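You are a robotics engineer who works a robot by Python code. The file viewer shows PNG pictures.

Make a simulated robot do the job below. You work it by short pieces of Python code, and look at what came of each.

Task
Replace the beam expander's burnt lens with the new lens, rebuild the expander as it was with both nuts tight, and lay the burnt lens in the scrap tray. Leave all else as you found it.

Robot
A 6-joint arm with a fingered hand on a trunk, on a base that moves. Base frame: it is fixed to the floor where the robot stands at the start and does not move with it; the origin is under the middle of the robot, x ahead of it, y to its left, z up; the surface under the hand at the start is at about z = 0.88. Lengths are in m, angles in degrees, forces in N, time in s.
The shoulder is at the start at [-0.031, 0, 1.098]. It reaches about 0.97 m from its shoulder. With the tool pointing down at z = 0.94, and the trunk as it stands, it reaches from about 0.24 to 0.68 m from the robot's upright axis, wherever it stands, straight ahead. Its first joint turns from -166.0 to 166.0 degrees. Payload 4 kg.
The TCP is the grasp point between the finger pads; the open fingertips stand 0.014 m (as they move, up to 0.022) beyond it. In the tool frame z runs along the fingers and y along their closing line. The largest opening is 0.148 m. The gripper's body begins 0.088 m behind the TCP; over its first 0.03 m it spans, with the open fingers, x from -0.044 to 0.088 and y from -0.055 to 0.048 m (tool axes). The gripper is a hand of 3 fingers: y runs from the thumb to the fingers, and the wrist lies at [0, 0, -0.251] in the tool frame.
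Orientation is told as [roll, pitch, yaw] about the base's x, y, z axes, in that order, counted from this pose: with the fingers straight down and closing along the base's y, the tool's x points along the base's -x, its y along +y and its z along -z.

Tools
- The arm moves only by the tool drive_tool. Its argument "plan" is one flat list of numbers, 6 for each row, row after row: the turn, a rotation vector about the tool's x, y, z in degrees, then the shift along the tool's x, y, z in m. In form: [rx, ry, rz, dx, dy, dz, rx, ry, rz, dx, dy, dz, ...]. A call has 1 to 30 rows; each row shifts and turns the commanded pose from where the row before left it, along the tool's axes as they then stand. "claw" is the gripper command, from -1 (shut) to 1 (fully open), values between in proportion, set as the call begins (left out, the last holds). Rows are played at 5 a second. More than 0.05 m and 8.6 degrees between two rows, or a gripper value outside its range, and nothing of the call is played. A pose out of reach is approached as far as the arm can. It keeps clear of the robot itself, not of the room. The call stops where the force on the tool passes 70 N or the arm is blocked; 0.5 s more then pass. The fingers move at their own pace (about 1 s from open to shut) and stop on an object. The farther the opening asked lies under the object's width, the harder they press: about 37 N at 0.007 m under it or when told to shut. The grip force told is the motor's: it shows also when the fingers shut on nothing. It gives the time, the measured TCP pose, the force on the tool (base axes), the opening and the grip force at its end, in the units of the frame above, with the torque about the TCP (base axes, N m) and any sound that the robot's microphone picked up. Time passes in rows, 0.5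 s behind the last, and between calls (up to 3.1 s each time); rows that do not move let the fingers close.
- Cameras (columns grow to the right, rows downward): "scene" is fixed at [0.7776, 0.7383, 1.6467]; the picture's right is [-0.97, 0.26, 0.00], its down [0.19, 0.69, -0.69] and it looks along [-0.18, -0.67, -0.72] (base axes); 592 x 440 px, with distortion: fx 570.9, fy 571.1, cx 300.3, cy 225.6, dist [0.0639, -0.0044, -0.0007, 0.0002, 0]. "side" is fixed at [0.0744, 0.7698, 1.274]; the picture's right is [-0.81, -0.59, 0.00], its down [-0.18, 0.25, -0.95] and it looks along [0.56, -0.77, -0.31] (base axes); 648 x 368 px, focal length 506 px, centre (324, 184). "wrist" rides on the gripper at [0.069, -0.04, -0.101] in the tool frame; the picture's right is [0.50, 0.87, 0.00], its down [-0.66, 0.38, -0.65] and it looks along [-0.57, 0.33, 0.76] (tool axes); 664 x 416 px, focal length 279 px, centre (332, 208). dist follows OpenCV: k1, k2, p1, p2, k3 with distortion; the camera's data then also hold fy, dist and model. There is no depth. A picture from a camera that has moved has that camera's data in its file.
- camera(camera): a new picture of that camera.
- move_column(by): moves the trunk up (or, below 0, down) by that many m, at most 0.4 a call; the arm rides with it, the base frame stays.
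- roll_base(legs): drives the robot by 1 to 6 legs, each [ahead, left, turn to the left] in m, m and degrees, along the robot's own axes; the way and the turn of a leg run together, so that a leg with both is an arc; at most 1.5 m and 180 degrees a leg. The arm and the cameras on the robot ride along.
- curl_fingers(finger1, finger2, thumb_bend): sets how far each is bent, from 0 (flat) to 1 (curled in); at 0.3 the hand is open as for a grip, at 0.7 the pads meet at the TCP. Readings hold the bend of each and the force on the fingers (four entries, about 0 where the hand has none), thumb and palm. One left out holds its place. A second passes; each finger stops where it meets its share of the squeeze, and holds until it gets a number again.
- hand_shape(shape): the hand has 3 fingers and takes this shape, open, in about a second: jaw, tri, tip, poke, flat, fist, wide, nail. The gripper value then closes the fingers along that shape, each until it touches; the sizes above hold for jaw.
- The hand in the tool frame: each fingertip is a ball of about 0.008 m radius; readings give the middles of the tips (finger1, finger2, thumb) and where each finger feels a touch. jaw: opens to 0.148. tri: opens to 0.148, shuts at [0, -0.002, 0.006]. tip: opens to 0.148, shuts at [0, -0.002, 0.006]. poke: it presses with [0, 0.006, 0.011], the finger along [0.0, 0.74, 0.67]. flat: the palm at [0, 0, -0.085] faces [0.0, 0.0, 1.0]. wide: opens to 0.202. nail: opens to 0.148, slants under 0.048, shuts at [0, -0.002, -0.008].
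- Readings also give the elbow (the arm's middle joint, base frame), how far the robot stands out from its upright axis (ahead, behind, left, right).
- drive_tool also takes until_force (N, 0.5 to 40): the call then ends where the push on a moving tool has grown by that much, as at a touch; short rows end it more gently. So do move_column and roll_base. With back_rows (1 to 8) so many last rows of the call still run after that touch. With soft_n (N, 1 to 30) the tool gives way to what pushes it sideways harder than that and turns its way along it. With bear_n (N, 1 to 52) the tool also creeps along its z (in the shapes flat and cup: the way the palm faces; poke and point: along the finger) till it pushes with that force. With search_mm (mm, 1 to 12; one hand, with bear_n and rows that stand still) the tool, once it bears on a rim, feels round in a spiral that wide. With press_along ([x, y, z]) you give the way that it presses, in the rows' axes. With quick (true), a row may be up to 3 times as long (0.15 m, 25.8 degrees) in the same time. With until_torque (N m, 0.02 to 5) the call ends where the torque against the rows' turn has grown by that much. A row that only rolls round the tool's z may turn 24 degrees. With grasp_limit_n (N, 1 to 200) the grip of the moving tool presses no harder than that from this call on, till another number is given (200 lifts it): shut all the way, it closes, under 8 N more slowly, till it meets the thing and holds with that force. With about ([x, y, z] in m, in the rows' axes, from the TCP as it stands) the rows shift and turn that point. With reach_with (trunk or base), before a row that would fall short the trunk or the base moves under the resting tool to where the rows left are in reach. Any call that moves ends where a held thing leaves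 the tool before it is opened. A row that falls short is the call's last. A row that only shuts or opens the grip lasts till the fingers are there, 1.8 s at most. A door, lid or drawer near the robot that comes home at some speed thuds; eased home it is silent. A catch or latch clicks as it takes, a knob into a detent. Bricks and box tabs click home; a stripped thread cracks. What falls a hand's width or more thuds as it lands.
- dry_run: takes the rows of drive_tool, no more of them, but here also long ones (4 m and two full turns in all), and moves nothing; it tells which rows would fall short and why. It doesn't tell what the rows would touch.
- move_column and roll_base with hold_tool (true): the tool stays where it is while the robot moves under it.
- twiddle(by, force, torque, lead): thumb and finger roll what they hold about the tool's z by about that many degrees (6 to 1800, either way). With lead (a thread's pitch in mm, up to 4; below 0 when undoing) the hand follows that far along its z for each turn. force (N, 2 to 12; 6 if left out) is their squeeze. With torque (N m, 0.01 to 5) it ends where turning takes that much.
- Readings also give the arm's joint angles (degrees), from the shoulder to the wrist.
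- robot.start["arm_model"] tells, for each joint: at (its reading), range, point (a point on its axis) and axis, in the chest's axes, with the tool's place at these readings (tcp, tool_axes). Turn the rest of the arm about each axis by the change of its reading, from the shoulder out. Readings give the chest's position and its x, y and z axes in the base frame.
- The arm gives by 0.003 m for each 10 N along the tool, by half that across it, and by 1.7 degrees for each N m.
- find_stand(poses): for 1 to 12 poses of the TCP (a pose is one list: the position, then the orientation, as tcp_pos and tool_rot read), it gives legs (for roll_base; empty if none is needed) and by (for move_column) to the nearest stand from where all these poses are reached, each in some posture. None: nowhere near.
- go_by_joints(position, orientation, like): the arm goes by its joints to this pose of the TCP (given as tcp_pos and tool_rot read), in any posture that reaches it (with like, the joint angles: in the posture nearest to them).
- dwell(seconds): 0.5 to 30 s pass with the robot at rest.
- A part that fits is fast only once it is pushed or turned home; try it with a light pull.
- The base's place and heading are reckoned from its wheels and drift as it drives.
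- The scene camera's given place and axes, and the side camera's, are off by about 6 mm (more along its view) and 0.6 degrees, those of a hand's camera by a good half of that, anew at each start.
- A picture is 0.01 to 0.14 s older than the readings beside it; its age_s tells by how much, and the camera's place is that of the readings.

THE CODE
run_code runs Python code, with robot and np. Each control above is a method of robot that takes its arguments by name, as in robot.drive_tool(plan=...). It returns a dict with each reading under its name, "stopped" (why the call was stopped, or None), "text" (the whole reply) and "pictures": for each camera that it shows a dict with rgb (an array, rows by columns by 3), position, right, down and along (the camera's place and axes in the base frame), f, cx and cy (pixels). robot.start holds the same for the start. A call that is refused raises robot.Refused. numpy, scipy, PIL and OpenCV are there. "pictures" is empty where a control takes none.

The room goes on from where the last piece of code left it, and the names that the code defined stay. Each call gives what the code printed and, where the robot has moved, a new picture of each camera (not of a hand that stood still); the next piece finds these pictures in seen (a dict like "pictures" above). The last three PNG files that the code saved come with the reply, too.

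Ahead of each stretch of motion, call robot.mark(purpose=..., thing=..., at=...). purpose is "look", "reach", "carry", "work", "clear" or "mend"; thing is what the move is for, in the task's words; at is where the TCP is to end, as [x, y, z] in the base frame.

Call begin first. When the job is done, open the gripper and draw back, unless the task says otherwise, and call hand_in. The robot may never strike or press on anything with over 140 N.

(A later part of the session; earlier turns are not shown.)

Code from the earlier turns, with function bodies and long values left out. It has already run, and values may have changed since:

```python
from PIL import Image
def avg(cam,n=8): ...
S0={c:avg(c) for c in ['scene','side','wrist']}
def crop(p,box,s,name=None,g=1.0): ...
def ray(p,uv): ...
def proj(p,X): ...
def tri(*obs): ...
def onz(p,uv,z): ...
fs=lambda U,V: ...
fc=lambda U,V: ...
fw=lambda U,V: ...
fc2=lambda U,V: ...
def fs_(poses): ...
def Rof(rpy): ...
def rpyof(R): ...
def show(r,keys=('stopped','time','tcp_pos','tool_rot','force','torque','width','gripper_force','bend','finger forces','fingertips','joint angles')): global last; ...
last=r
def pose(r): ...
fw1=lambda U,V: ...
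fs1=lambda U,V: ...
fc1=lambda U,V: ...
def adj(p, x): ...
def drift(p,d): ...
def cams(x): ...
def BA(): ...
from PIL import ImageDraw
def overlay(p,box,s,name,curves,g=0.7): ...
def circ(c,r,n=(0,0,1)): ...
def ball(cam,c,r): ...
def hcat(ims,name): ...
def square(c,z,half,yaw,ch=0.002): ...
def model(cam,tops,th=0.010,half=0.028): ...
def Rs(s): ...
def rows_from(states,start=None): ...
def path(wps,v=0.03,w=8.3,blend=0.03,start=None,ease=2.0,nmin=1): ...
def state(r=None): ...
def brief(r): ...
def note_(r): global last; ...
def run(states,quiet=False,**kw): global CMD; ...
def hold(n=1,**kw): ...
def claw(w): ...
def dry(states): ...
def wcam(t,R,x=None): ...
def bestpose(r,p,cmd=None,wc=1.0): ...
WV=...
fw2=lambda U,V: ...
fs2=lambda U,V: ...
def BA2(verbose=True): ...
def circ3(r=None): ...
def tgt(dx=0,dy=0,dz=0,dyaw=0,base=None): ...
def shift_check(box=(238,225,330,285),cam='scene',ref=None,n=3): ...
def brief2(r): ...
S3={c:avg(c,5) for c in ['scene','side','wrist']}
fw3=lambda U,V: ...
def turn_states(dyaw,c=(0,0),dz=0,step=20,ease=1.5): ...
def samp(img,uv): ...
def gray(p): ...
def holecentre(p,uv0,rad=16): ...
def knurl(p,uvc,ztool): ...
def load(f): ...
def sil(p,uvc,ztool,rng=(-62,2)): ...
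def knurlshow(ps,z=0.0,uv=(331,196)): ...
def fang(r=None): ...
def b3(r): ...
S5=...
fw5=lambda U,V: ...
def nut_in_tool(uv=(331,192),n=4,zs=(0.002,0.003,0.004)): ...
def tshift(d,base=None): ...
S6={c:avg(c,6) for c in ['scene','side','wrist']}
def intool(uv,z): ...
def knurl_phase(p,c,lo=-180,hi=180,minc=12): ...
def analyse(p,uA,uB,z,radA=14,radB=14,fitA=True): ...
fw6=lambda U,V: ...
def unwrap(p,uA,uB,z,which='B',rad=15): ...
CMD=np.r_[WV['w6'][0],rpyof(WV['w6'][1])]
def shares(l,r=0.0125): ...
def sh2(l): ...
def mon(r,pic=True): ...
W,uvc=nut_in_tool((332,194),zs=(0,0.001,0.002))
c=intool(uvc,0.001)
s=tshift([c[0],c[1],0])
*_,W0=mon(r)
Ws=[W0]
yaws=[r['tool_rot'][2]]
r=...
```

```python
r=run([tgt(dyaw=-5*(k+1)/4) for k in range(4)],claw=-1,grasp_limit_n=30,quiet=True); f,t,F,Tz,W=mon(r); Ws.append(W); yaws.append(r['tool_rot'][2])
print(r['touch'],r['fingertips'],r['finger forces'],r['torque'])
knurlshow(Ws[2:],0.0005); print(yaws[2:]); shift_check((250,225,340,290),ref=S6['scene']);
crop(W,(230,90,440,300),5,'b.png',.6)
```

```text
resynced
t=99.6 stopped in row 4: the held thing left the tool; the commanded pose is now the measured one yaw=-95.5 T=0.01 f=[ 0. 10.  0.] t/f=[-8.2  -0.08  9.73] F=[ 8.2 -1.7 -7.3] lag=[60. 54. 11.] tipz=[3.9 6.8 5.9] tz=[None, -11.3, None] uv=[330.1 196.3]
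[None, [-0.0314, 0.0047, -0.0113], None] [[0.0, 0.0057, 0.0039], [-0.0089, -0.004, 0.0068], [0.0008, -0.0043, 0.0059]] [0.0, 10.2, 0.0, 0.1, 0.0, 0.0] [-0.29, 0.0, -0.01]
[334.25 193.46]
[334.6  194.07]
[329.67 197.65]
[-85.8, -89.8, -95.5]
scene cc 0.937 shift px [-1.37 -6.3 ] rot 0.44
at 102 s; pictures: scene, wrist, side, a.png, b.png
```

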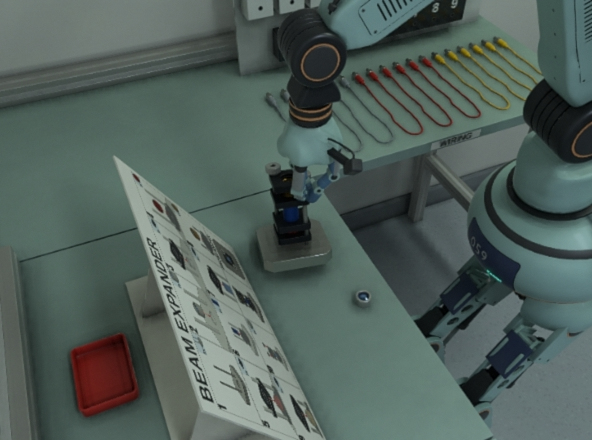

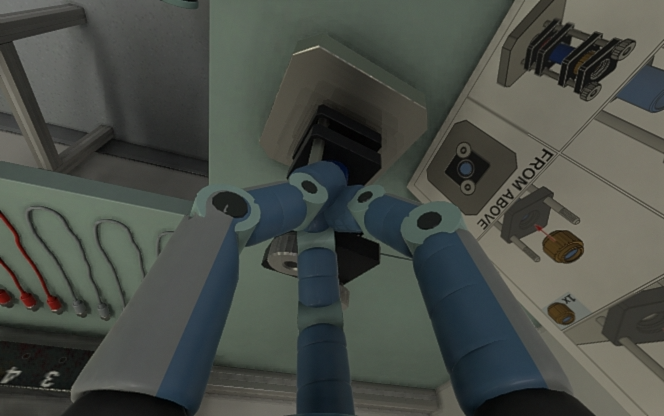

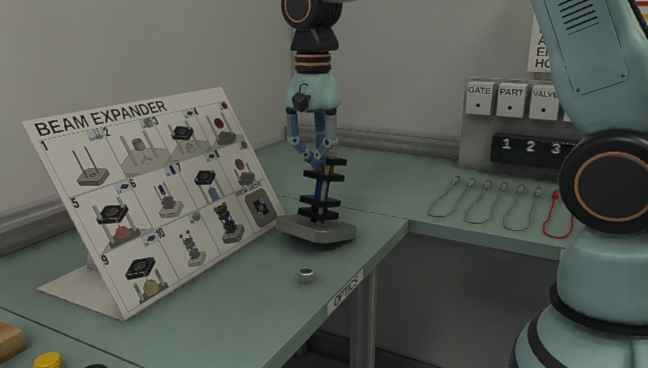

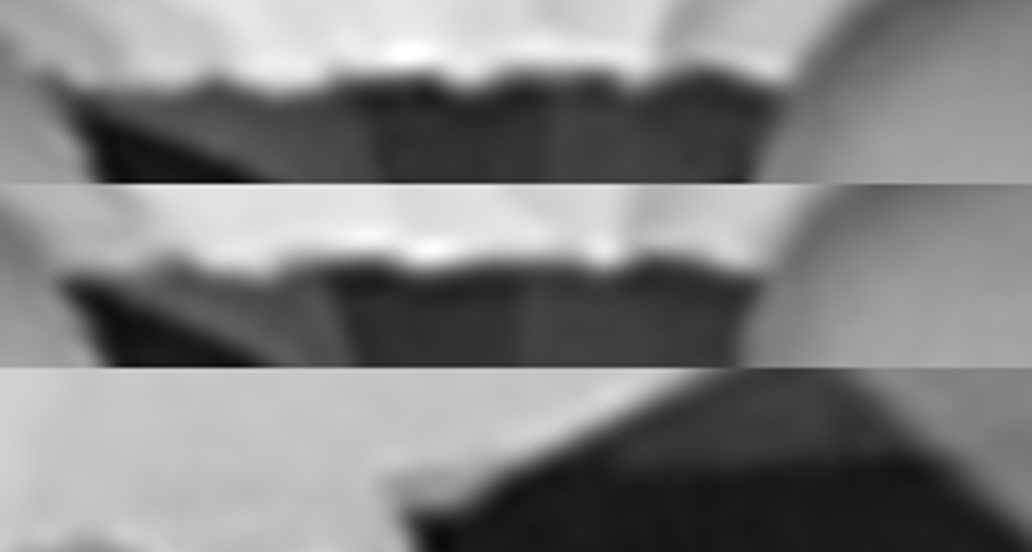

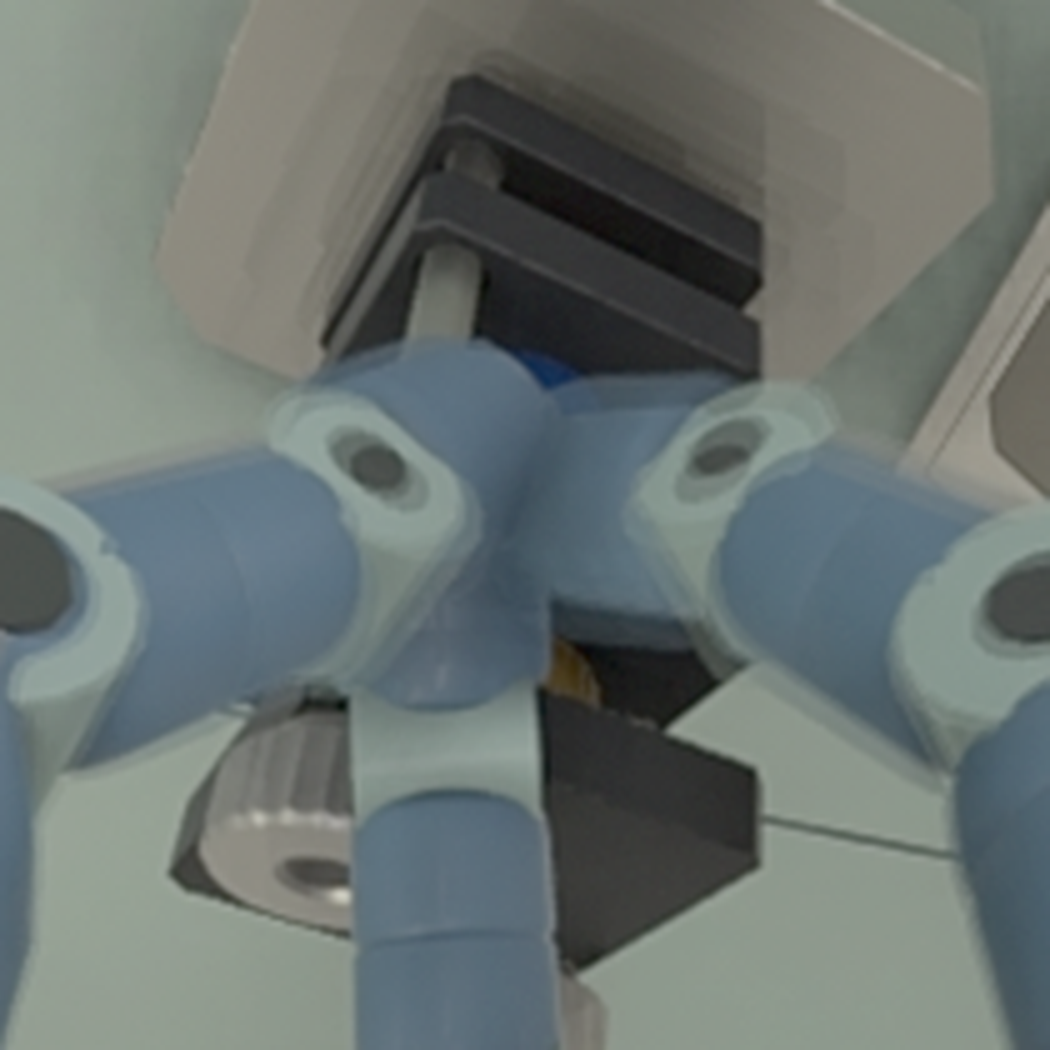

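```python
r=robot.dwell(seconds=0.5); note_(r); brief(r)
def two(name='a.png',b1=(265,95,365,255),b2=(240,125,365,285),s=6):
    S={c:avg(c,2) for c in ['scene','side']}
    hcat([crop(S['side'],b1,s,None,0.55),crop(S['scene'],b2,s,None,0.55)],name); return S
S=two()
```

```text
t=104.9 stop=None pos=[0.5847 0.1042 1.0439] rot=[  0.1  -0.8 -95.3] err_mm=[ 0.4  0.2 -0.1] err_deg=[-0.1  0.   0.2] F=[3.4, 7.5, 5.8] T=[-0.27, 0.03, 0.14] w=0.0002 gf=30.1 J=[7.5, 7.3, 0.0, 106.0, 0.5, 57.7, 6.2]
   bend [0.76, 0.71, 0.7] ff [0.1, 10.2, 0.0, 0.1, 0.0, 0.0] tips [[-0.0077, 0.0078, 0.0002], [-0.0071, -0.0052, 0.0058], [-0.0002, -0.0025, 0.005]]
   extra {'mean force': [3.85, 7.83, 5.91], 'touch': [None, [-0.0309, 0.0041, -0.0106], None]}
at 105 s; pictures: scene, wrist, side, a.png
```

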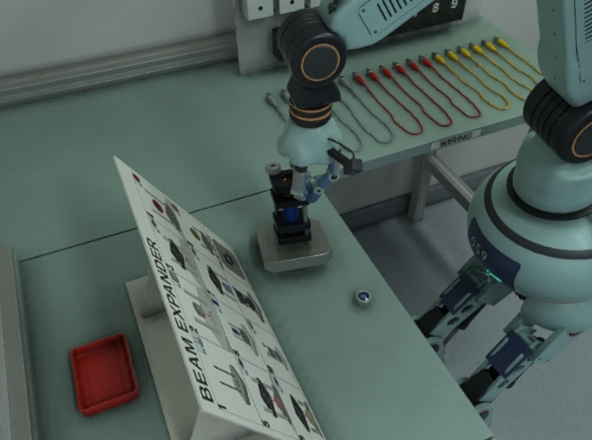

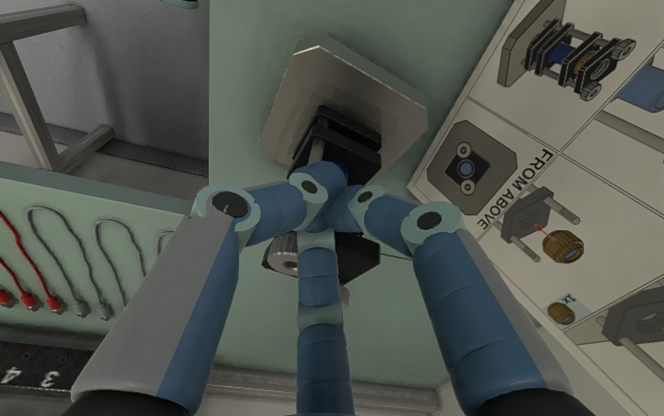

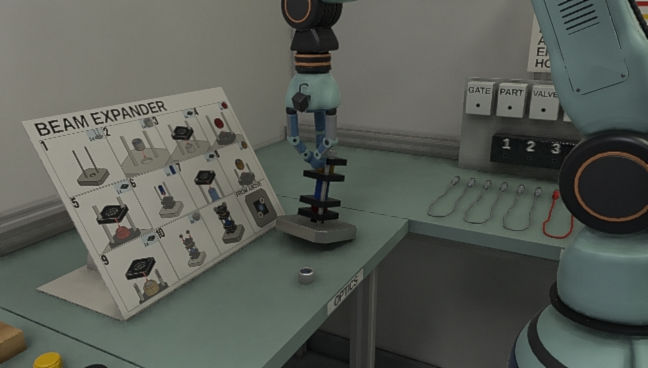

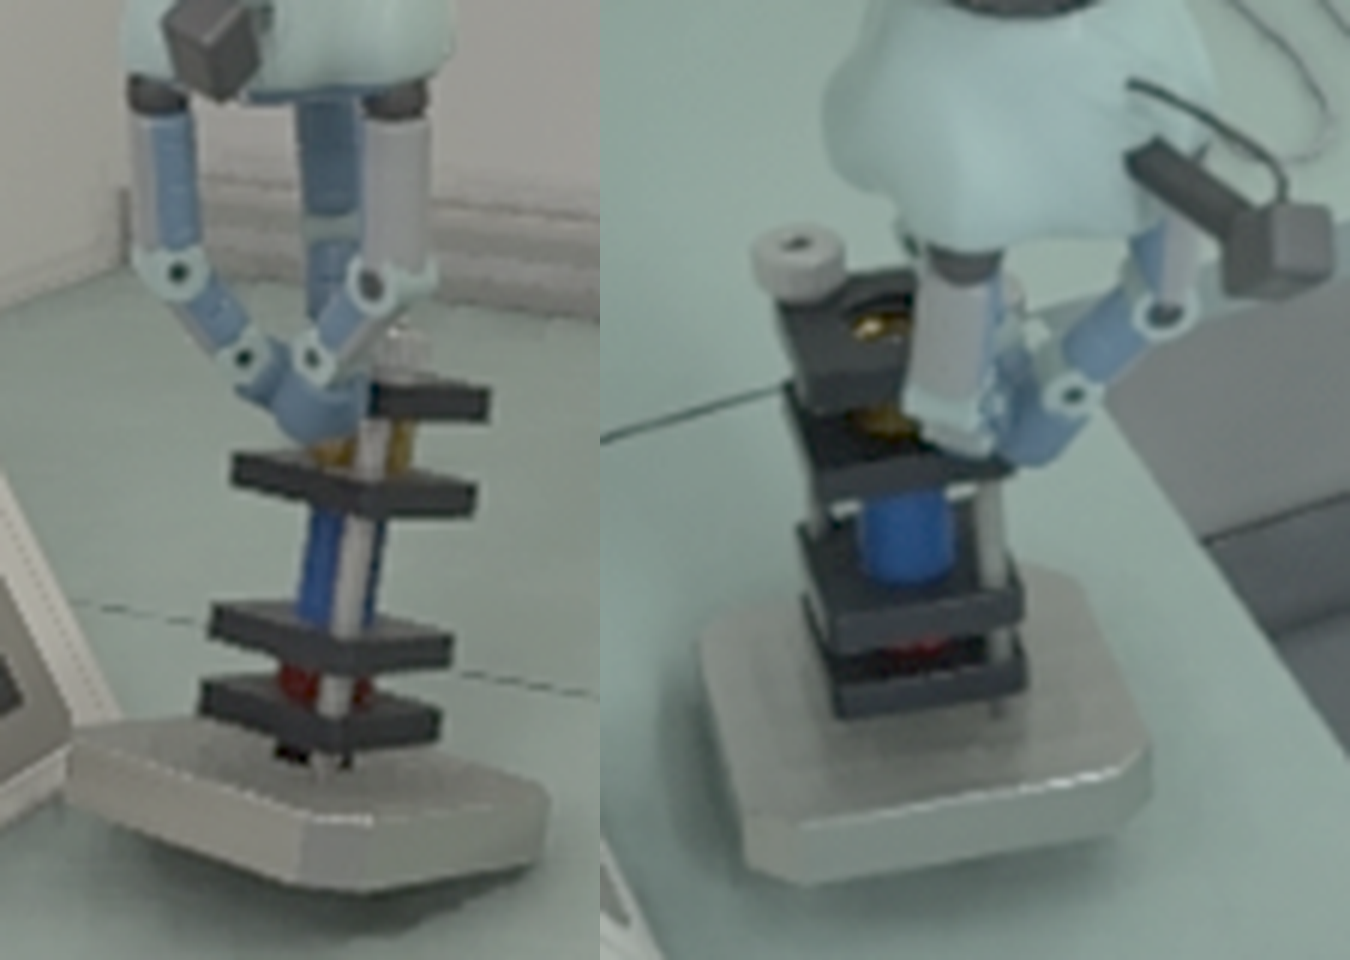

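```python
robot.mark(purpose='mend',thing='beam expander (let it down flat)',at=[0.587,0.148,1.030])
base=CMD.copy(); th0=np.radians(14)
def arc(th):
    th=np.radians(th); y=0.16*(np.sin(th0)-np.sin(th))+0.079*(np.cos(th)-np.cos(th0)); z=0.079*(np.sin(th)-np.sin(th0))+0.16*(np.cos(th)-np.cos(th0))
    return tgt(0.066*y,0.998*y,z,base=base)
r=run([arc(a) for a in [13.7,13,12,11,10,9,8,7,6,5,4,3.3,2.7,2.2]],quiet=True); b3(r); print(r.get('touch'))
S=two()
```

```text
t=108.6  pos=[0.587  0.1383 1.0321] yaw=-95.3 F=[5.3 9.3 2.1] Ftool=[ 9.7  4.4 -2.2] Tz=0.14 w=0.0002 gf=30.7 ff=[0.0, 9.9, 0.0] lag=[105.  66.  -5.] tipz=[0.2 5.8 5. ] J7=11.0
[None, [-0.0311, 0.0047, -0.0108], None]
at 109 s; pictures: scene, wrist, side, a.png
```

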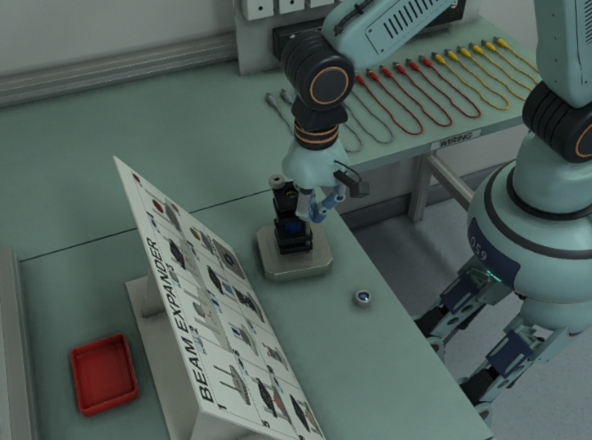

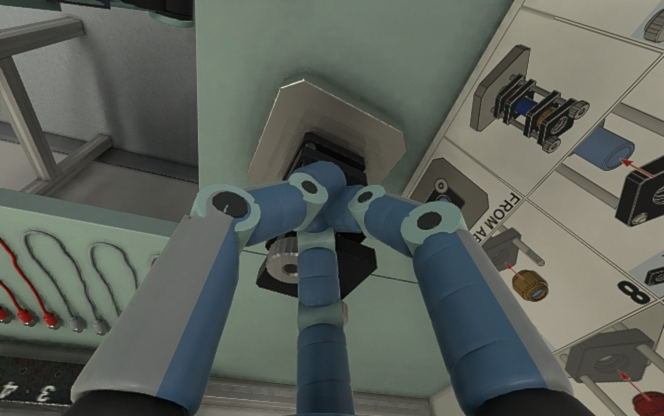

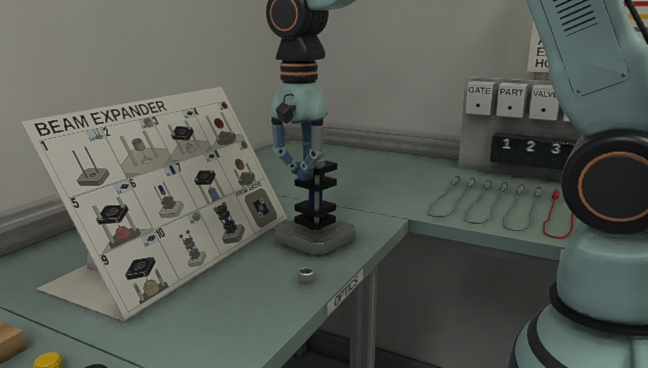

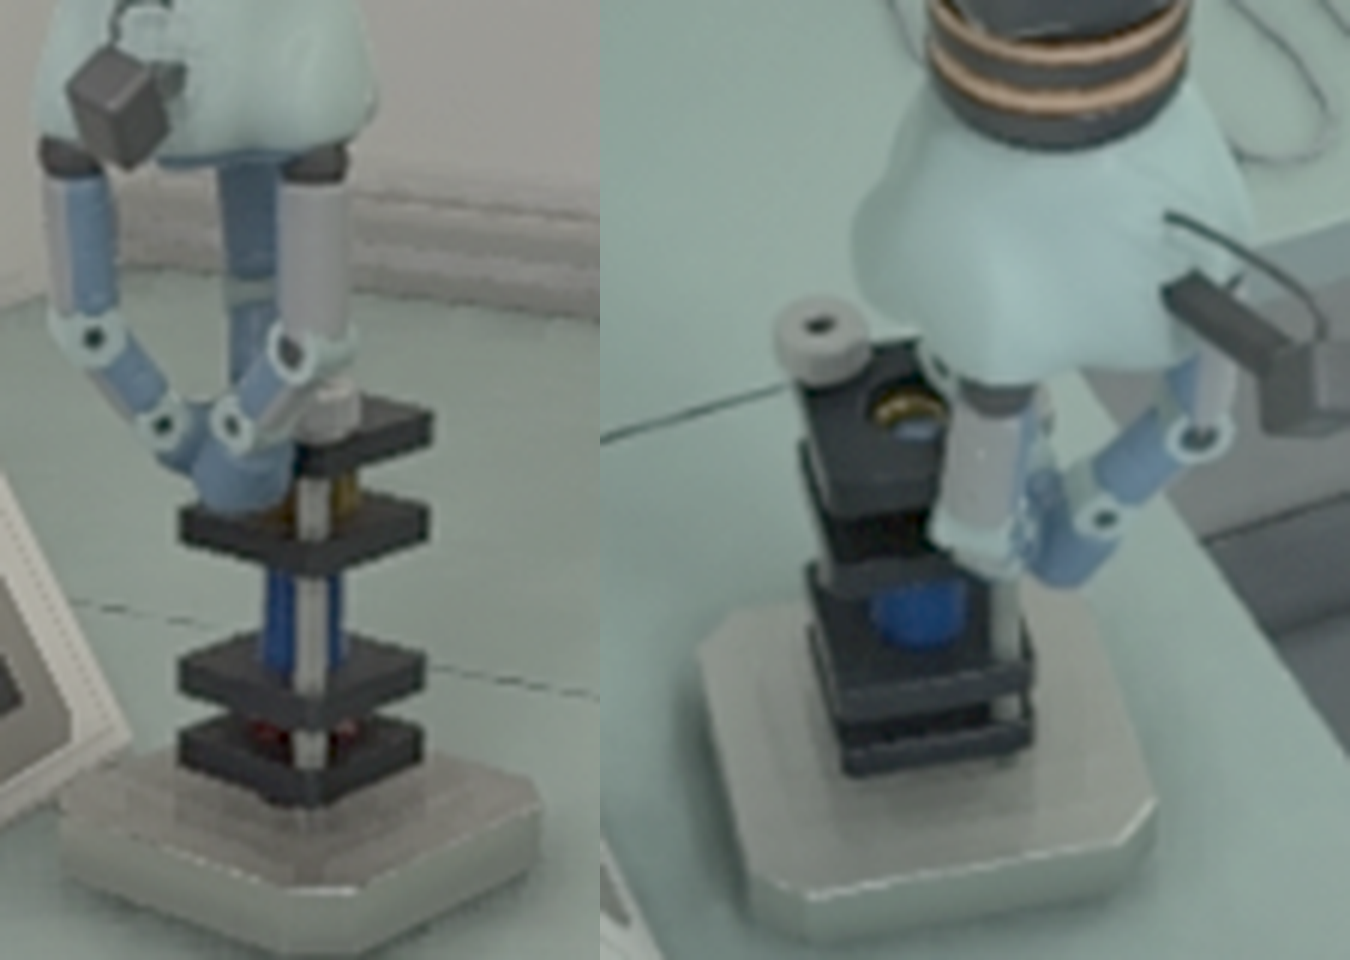

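```python
r=run([arc(a) for a in [1.8,1.3,0.8,0.3,-0.2,-0.7]]+[tgt(0.002,0.002,0,base=arc(-0.7)),tgt(0.004,0.005,0,base=arc(-0.7))],quiet=True); b3(r); print(r.get('touch'))
if np.linalg.norm(r['force'])<2.0:
    r=run(path([tgt(dz=0.045)],v=0.015),quiet=True); b3(r)
    r=run(path([np.r_[0.590,0.104,1.08,0,0,CMD[5]]],v=0.015),claw=claw(0.05),quiet=True); b3(r)
    S7={c:avg(c,6) for c in ['scene','side','wrist']}
    crop(S7['wrist'],(220,20,440,260),5,'a.png',0.55)
    shift_check((250,225,340,290),ref=S6['scene']);
```

```text
t=113.2  pos=[0.5909 0.1485 1.0281] yaw=-95.6 F=[-0.6  0.1 -0.1] Ftool=[ 0.  -0.6  0.1] Tz=-0.03 w=0.0002 gf=30.2 ff=[0.0, 0.0, 0.1] lag=[115.  66.  24.] tipz=[-0.8  5.4  4.9] J7=12.5
None
t=114.7  pos=[0.5919 0.1492 1.0714] yaw=-95.5 F=[-0.3  0.  -0.5] Ftool=[-0.  -0.3  0.5] Tz=0.02 w=0.0002 gf=29.6 ff=[0.1, 0.0, 0.0] lag=[115.  66.  24.] tipz=[-0.8  5.4  4.9] J7=12.5
t=116.4  pos=[0.5894 0.1003 1.0772] yaw=-95.5 F=[ 0.4 -0.7  0.5] Ftool=[-0.7  0.5 -0.5] Tz=0.0 w=0.0488 gf=0.0 ff=[0.0, 0.1, 0.0] lag=[-1.  1.  0.] tipz=[6.3 6.5 6.2] J7=4.5
scene cc 0.999 shift px [ 0.04 -0.02] rot -0.06
at 116 s; pictures: scene, wrist, side, a.png
```

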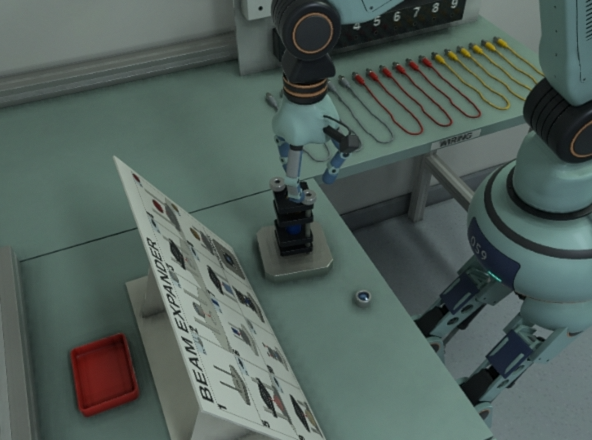

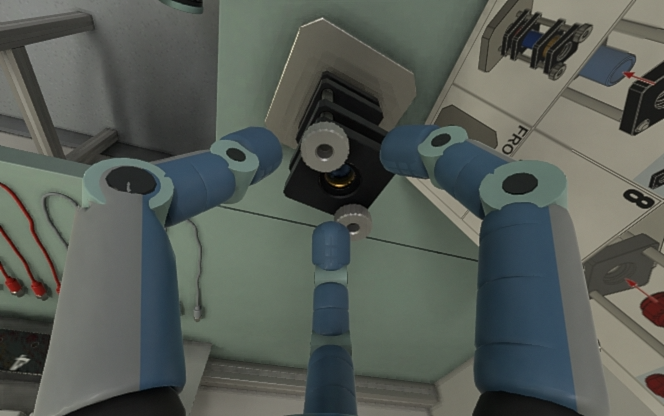

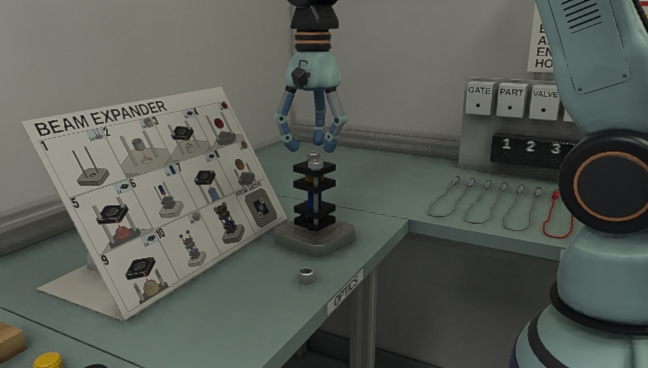

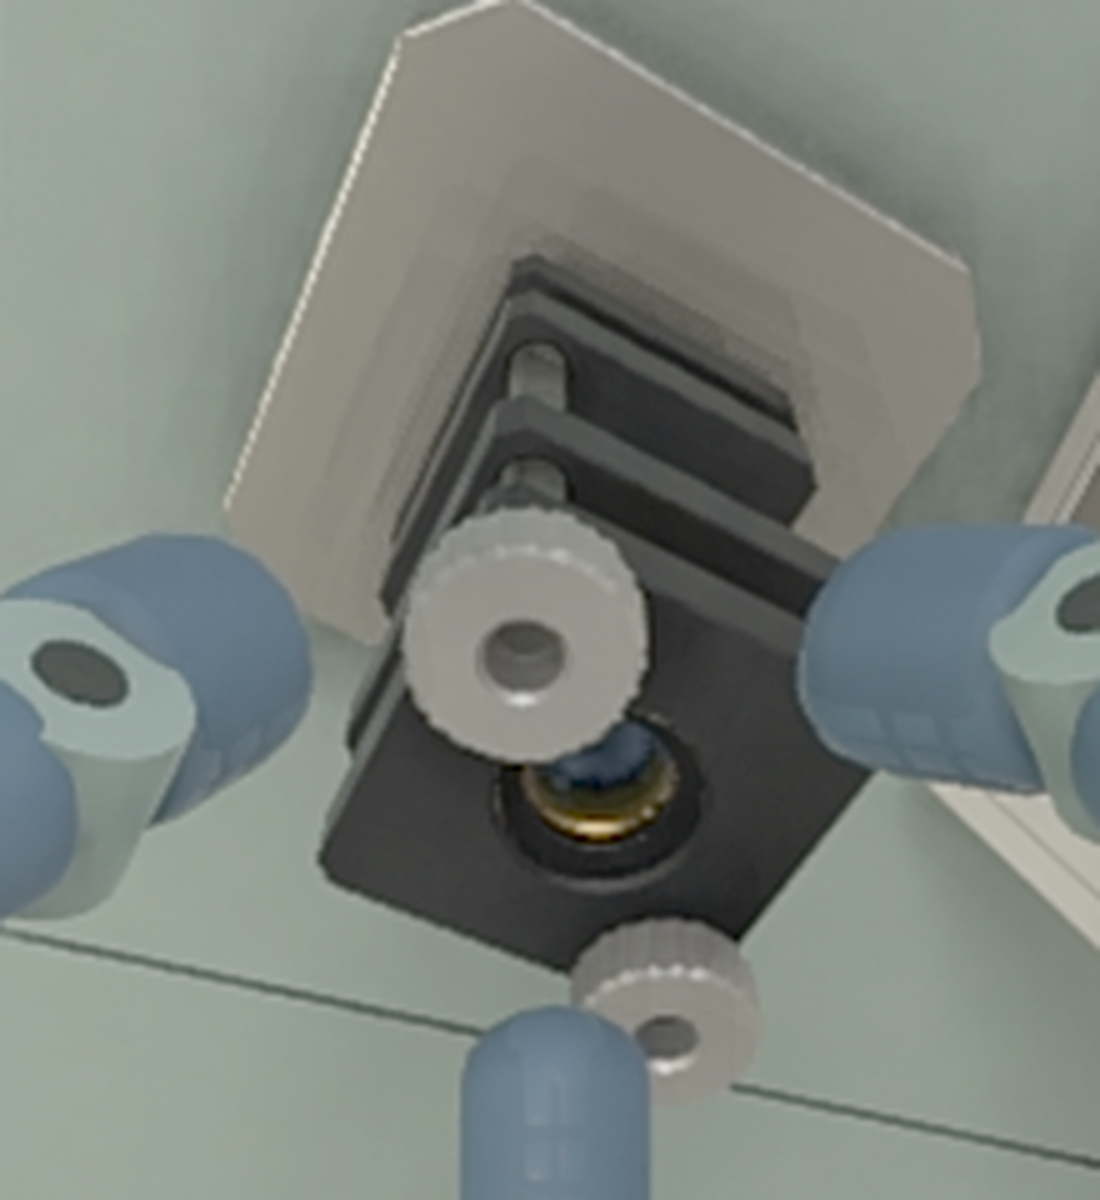

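```python
WV['w7']=bestpose(last,S7['wrist']); z7=WV['w7'][0][2]-1.0413
a,b=analyse(S7['wrist'],fw6(667,1042),fw6(523,659),z7,fitA=False,radB=13)
t,R=WV['w7']; A,B=t+R@a,t+R@b; E=(A+B)/2; ang=np.degrees(np.arctan2(*(B-A)[[1,0]])); print(A,B,E,ang)
ms=[unwrap(S3['wrist'],fw3(863,305),fw3(505,898),0.019),unwrap(S5['wrist'],fw5(1032,857),fw5(462,764),0.035,rad=14),unwrap(S6['wrist'],fw6(508,985),fw6(735,556),0.028,rad=16),unwrap(S7['wrist'],fw6(667,1042),fw6(523,659),z7,rad=13)]
M=np.vstack(ms); M=(np.clip(M/180,0,1)**0.7*255).astype(np.uint8)
M=np.vstack([M[:,:360],np.zeros((6,360),np.uint8),M[:,360:]])
im=Image.fromarray(M).resize((1440,M.shape[0]*3),Image.BICUBIC).convert('RGB'); d=ImageDraw.Draw(im)
for k in range(12):
    for y0 in range(0,im.height,123): d.line([k*120,y0,k*120,y0+25],fill='red')
im.save('a.png')
```

```text
dist 0.0591 A [  6.23   0.02 105.19] B [  7.46   0.02 229.05]
[0.6258 0.0568 1.0407] [0.586  0.1005 1.0413] [0.6059 0.0786 1.041 ] 132.32814195629027
at 116 s; pictures: a.png
```

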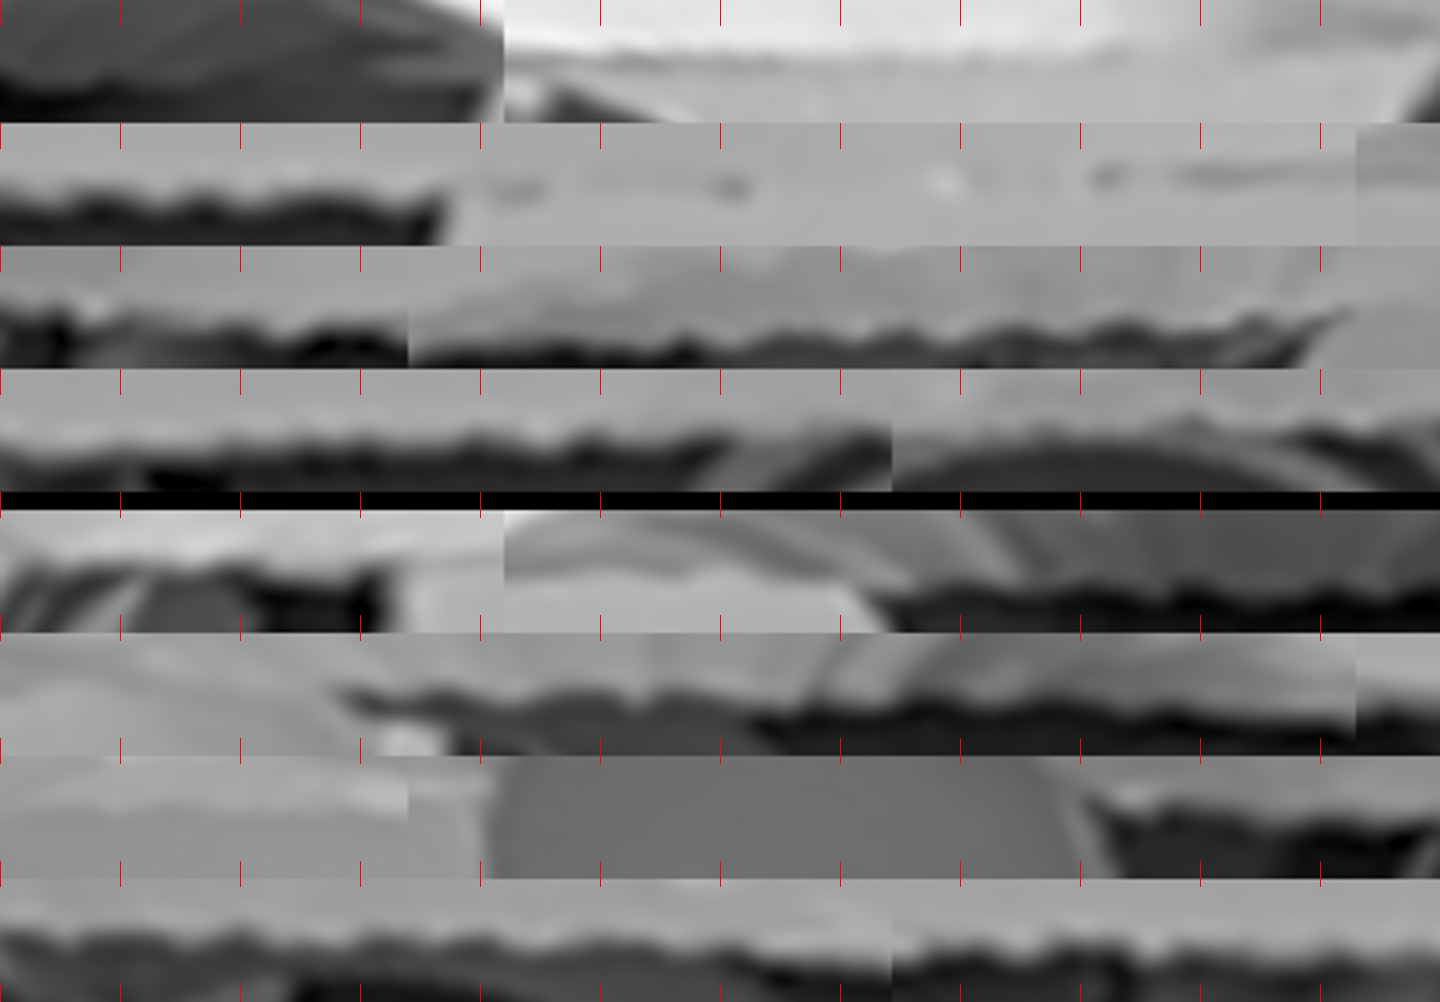

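```python
CMD=np.r_[WV['w7'][0],rpyof(WV['w7'][1])]; print(CMD)
robot.mark(purpose='mend',thing='near nut (regrip)',at=[B[0],B[1],1.0425])
st=path([[B[0],B[1],1.066,0,0,20],[B[0],B[1],1.0465,0,0,24]],v=0.008,w=16,blend=0.003)
r=run(st+[st[-1]],claw=claw(0.036),quick=True,quiet=True); b3(r)
W,uvc=nut_in_tool((331,186),zs=(0.004,0.005,0.006))
crop(W,(230,90,440,300),5,'b.png',.6)
```

```text
[  0.5899   0.1012   1.0776  -0.3885   0.508  -95.462 ]
t=119.1  pos=[0.5849 0.0997 1.046 ] yaw=23.7 F=[0.2 0.3 0.1] Ftool=[-0.3  0.2 -0.1] Tz=0.0 w=0.0361 gf=0.0 ff=[0.0, 0.0, 0.1] lag=[ 1. -0. -0.] tipz=[5.9 5.5 6.4] J7=-114.1
uv [333.11 187.76] [17.6 21.7] tool [0.585  0.0996 1.0472] [[1.3, 0.1, 4.0], [0.7, 0.4, 5.0], [0.1, 0.8, 6.0]]
at 119 s; pictures: scene, wrist, side, b.png
```

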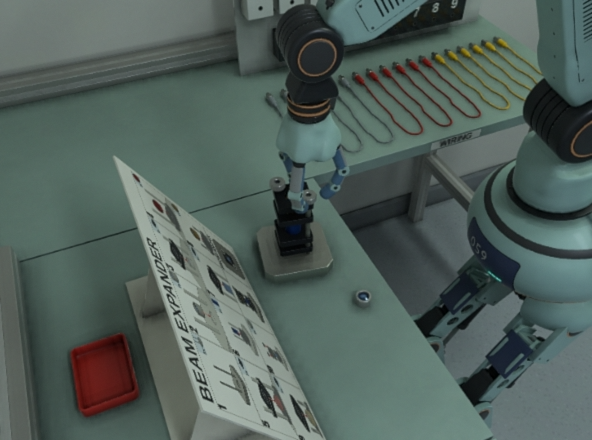

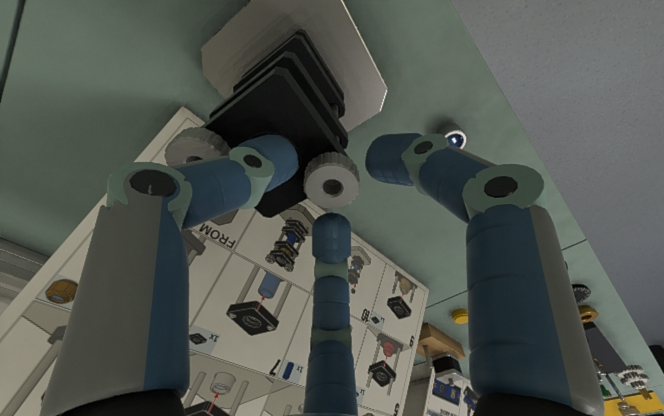

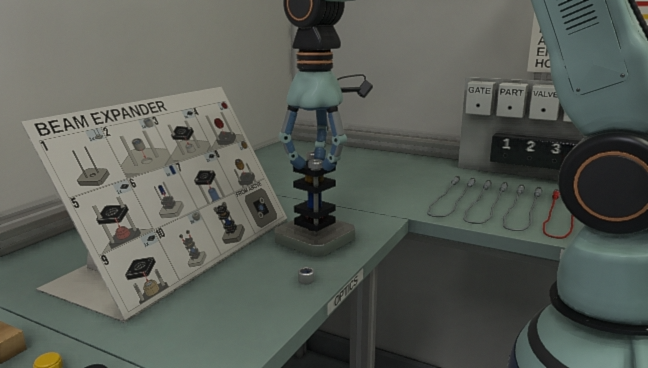

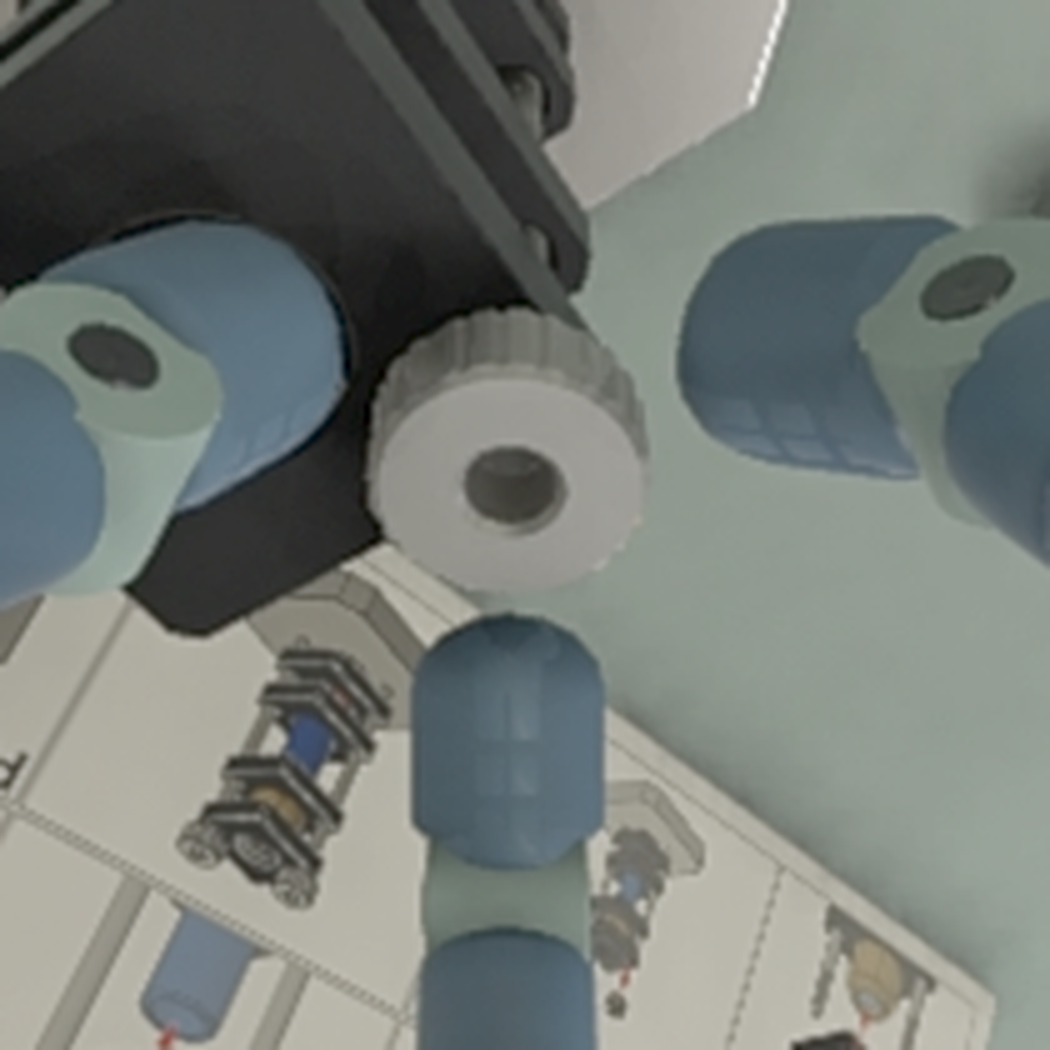

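```python
s=tshift([0.0005,-0.0002,0.0044]); r=run([(s+CMD)/2,s,s],quiet=True); b3(r); print(r.get('touch'))
W,uvc=nut_in_tool((331,195),zs=(0,0.001))
robot.mark(purpose='work',thing='near nut (break loose)',at=list(CMD[:3]))
r=hold(2,claw=-1,grasp_limit_n=16,quiet=True); *_,W0=mon(r); print(circ3())
```

```text
t=119.9  pos=[0.5854 0.1003 1.0432] yaw=24.2 F=[ 0.  -0.2  0.2] Ftool=[ 0.1 -0.2 -0.2] Tz=-0.01 w=0.0361 gf=0.1 ff=[0.0, 0.0, 0.1] lag=[ 1. -0. -0.] tipz=[5.9 5.5 6.4] J7=-114.6
None
uv [333.75 193.93] [18.1 22. ] tool [0.5859 0.0996 1.0436] [[1.2, 0.5, 0.0], [0.5, 0.8, 1.0]]
t=121.2  yaw=24.2 T=-0.03 f=[14. 14. 14.] t/f=[-0.05 -0.08 -0.04] F=[ 0.6 -0.7  0.3] lag=[-1.  1. -0.] tipz=[5.4 4.8 5.9] tz=[4.6, 5.0, 5.5] uv=[334.1 194.9]
(array([0.0004, 0.0009]), np.float64(0.017926521909922683))
at 121 s; pictures: scene, wrist, side
```

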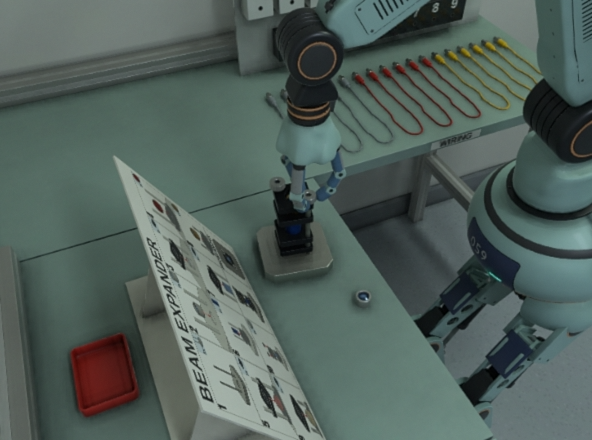

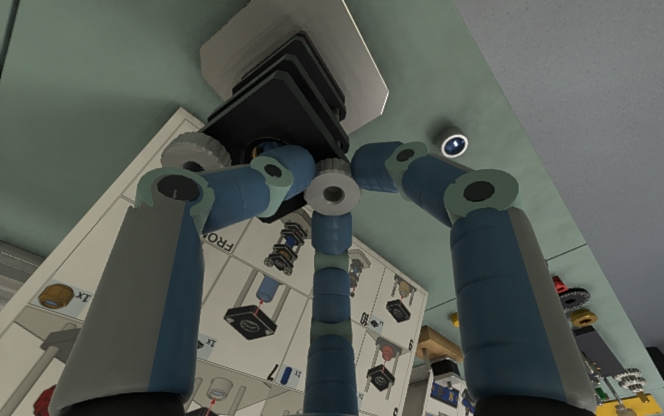

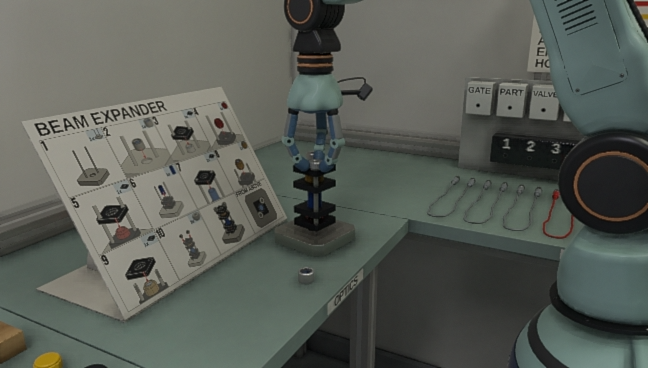

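```python
def attempt(sign=1,load=16,lim0=16,lim=200,Tgo=0.44,kick=10,maxwait=9):
    out='?'
    r=run([tgt(dyaw=sign*load*k/3) for k in (1,2,3)],claw=-1,grasp_limit_n=lim0,quiet=True); mon(r,False)
    for i in range(maxwait):
        r=hold(1,claw=-1,grasp_limit_n=lim,quiet=True); f,t,F,Tz,_=mon(r,False)
        if r['stopped']: return 'stopped'
        if sign*F[0]<-4.5 or np.hypot(*F[:2])>6.5 or (sign*fang(r)[:2]).min()<2 or min(np.array(r['fingertips'])[:,2])<0.0022: out='abort'; break
        if sign*Tz>=Tgo: out='go'; break
    if out=='go' and kick:
        r=run([tgt(dyaw=sign*kick)],quiet=True,quick=True); rk=r
        if r['stopped']: mon(r,False); return 'stopped'
    r=hold(1,claw=claw(0.034),quiet=True)
    if out=='go' and kick: mon(rk,False)
    b3(r); return out
print(attempt())
W1=avg('wrist',6); knurlshow([W0,W1],0.0005); shift_check((250,225,340,290),ref=S7['scene']);
```

```text
t=122.3  yaw=39.9 T=0.23 f=[13. 16. 17.] t/f=[0.17 0.31 0.67] F=[ 3.  -2.7 -0.5] lag=[ 9. 13. -0.] tipz=[4.9 4.7 5.9] tz=[4.9, 4.3, 5.6]
t=123.0  yaw=39.9 T=0.25 f=[31. 34. 34.] t/f=[0.11 0.08 0.4 ] F=[ 2.  -2.1 -0.4] lag=[10. 13.  0.] tipz=[3.7 4.7 4.6] tz=[4.0, 4.4, 3.9]
t=123.3  yaw=39.9 T=0.23 f=[31. 35. 35.] t/f=[0.09 0.07 0.38] F=[ 1.6 -2.7 -0.1] lag=[10. 13.  0.] tipz=[3.7 4.7 4.6] tz=[4.5, 4.8, 4.4]
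t=123.7  yaw=39.8 T=0.29 f=[32. 35. 35.] t/f=[0.11 0.17 0.39] F=[ 1.7 -3.  -0.7] lag=[ 9. 10.  0.] tipz=[3.7 4.8 4.6] tz=[4.3, 5.3, 3.9]
t=124.1  yaw=39.7 T=0.34 f=[33. 35. 36.] t/f=[0.15 0.22 0.41] F=[ 1.8 -3.4 -0.2] lag=[ 9. 10.  0.] tipz=[3.7 4.8 4.6] tz=[4.1, 4.3, 4.0]
t=124.8  yaw=39.4 T=0.43 f=[34. 36. 36.] t/f=[0.2  0.32 0.45] F=[ 2.3 -2.9  0.2] lag=[9. 6. 0.] tipz=[4.6 4.9 4.6] tz=[3.6, 5.1, 3.8]
t=125.5  yaw=39.4 T=0.42 f=[35. 36. 35.] t/f=[0.19 0.33 0.43] F=[ 1.4 -2.7  0.1] lag=[9. 6. 0.] tipz=[4.6 4.9 4.6] tz=[4.7, 5.2, 4.1]
t=126.2  yaw=39.3 T=0.47 f=[36. 36. 35.] t/f=[0.23 0.38 0.45] F=[ 1.2 -2.5  0.4] lag=[9. 6. 0.] tipz=[4.6 4.9 4.6] tz=[4.0, 5.2, 3.9]
resynced
t=127.5 stopped in row 1: the held thing left the tool; the commanded pose is now the measured one yaw=50.1 T=0.05 f=[0. 0. 0.] t/f=[-0.54  5.71 -1.12] F=[ -1.8   5.  -11.1] lag=[ -94. -124. -175.] tipz=[ 1.5 -5.2 -2.6] tz=[None, None, None]
stopped
[334.06 194.9 ]
[330.27 196.43]
scene cc 0.96 shift px [8.4  0.57] rot -7.5
at 128 s; pictures: scene, wrist, side, a.png
```

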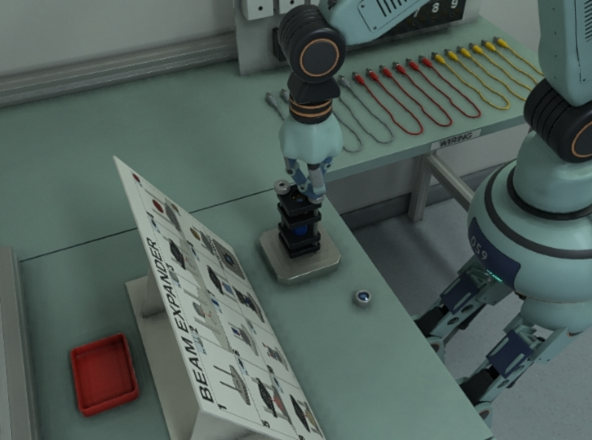

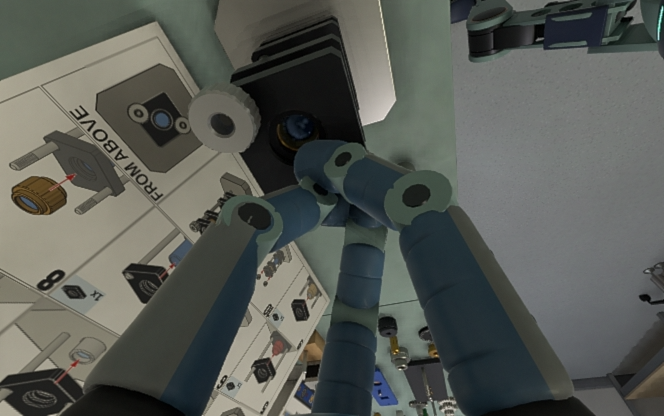

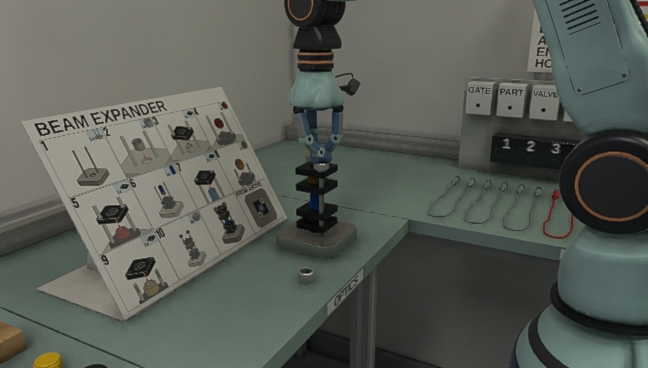

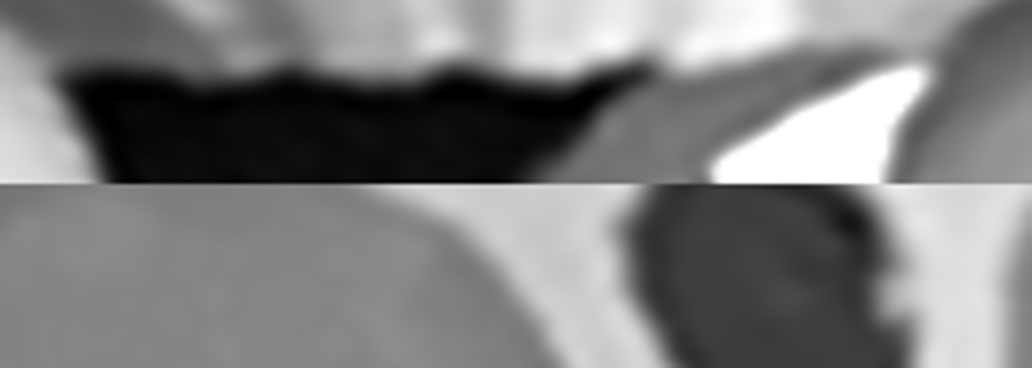

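```python
robot.mark(purpose='mend',thing='near nut (lift off after the slip)',at=[0.58,0.095,1.075])
r=run(path([tgt(dz=0.030)],v=0.006),quiet=True); b3(r)
r=hold(2,claw=claw(0.05),quiet=True); b3(r)
S8={c:avg(c,6) for c in ['scene','side','wrist']}
crop(S8['wrist'],(180,20,440,260),4.5,'a.png',0.55)
hcat([crop(S0['scene'],(235,165,355,295),5.5,None,.6),crop(S8['scene'],(235,165,355,295),5.5,None,.6)],'b.png')
```

```text
resynced
t=129.1 stopped in row 5: the held thing left the tool; the commanded pose is now the measured one pos=[0.5846 0.1007 1.0558] yaw=50.0 F=[0.1 0.6 0.1] Ftool=[-0.5  0.3 -0.1] Tz=0.01 w=0.0 gf=36.6 ff=[0.0, 0.1, 0.0] lag=[ -60. -111.    0.] tipz=[ 6.  -0.3  4.2] J7=-140.5
t=130.6  pos=[0.5846 0.1006 1.0555] yaw=50.0 F=[ 0.   0.  -0.2] Ftool=[-0.   0.   0.2] Tz=0.02 w=0.0502 gf=0.1 ff=[0.0, 0.0, 0.0] lag=[-1.  2.  1.] tipz=[5.2 5.2 5.8] J7=-140.5
at 131 s; pictures: scene, wrist, side, a.png, b.png
```

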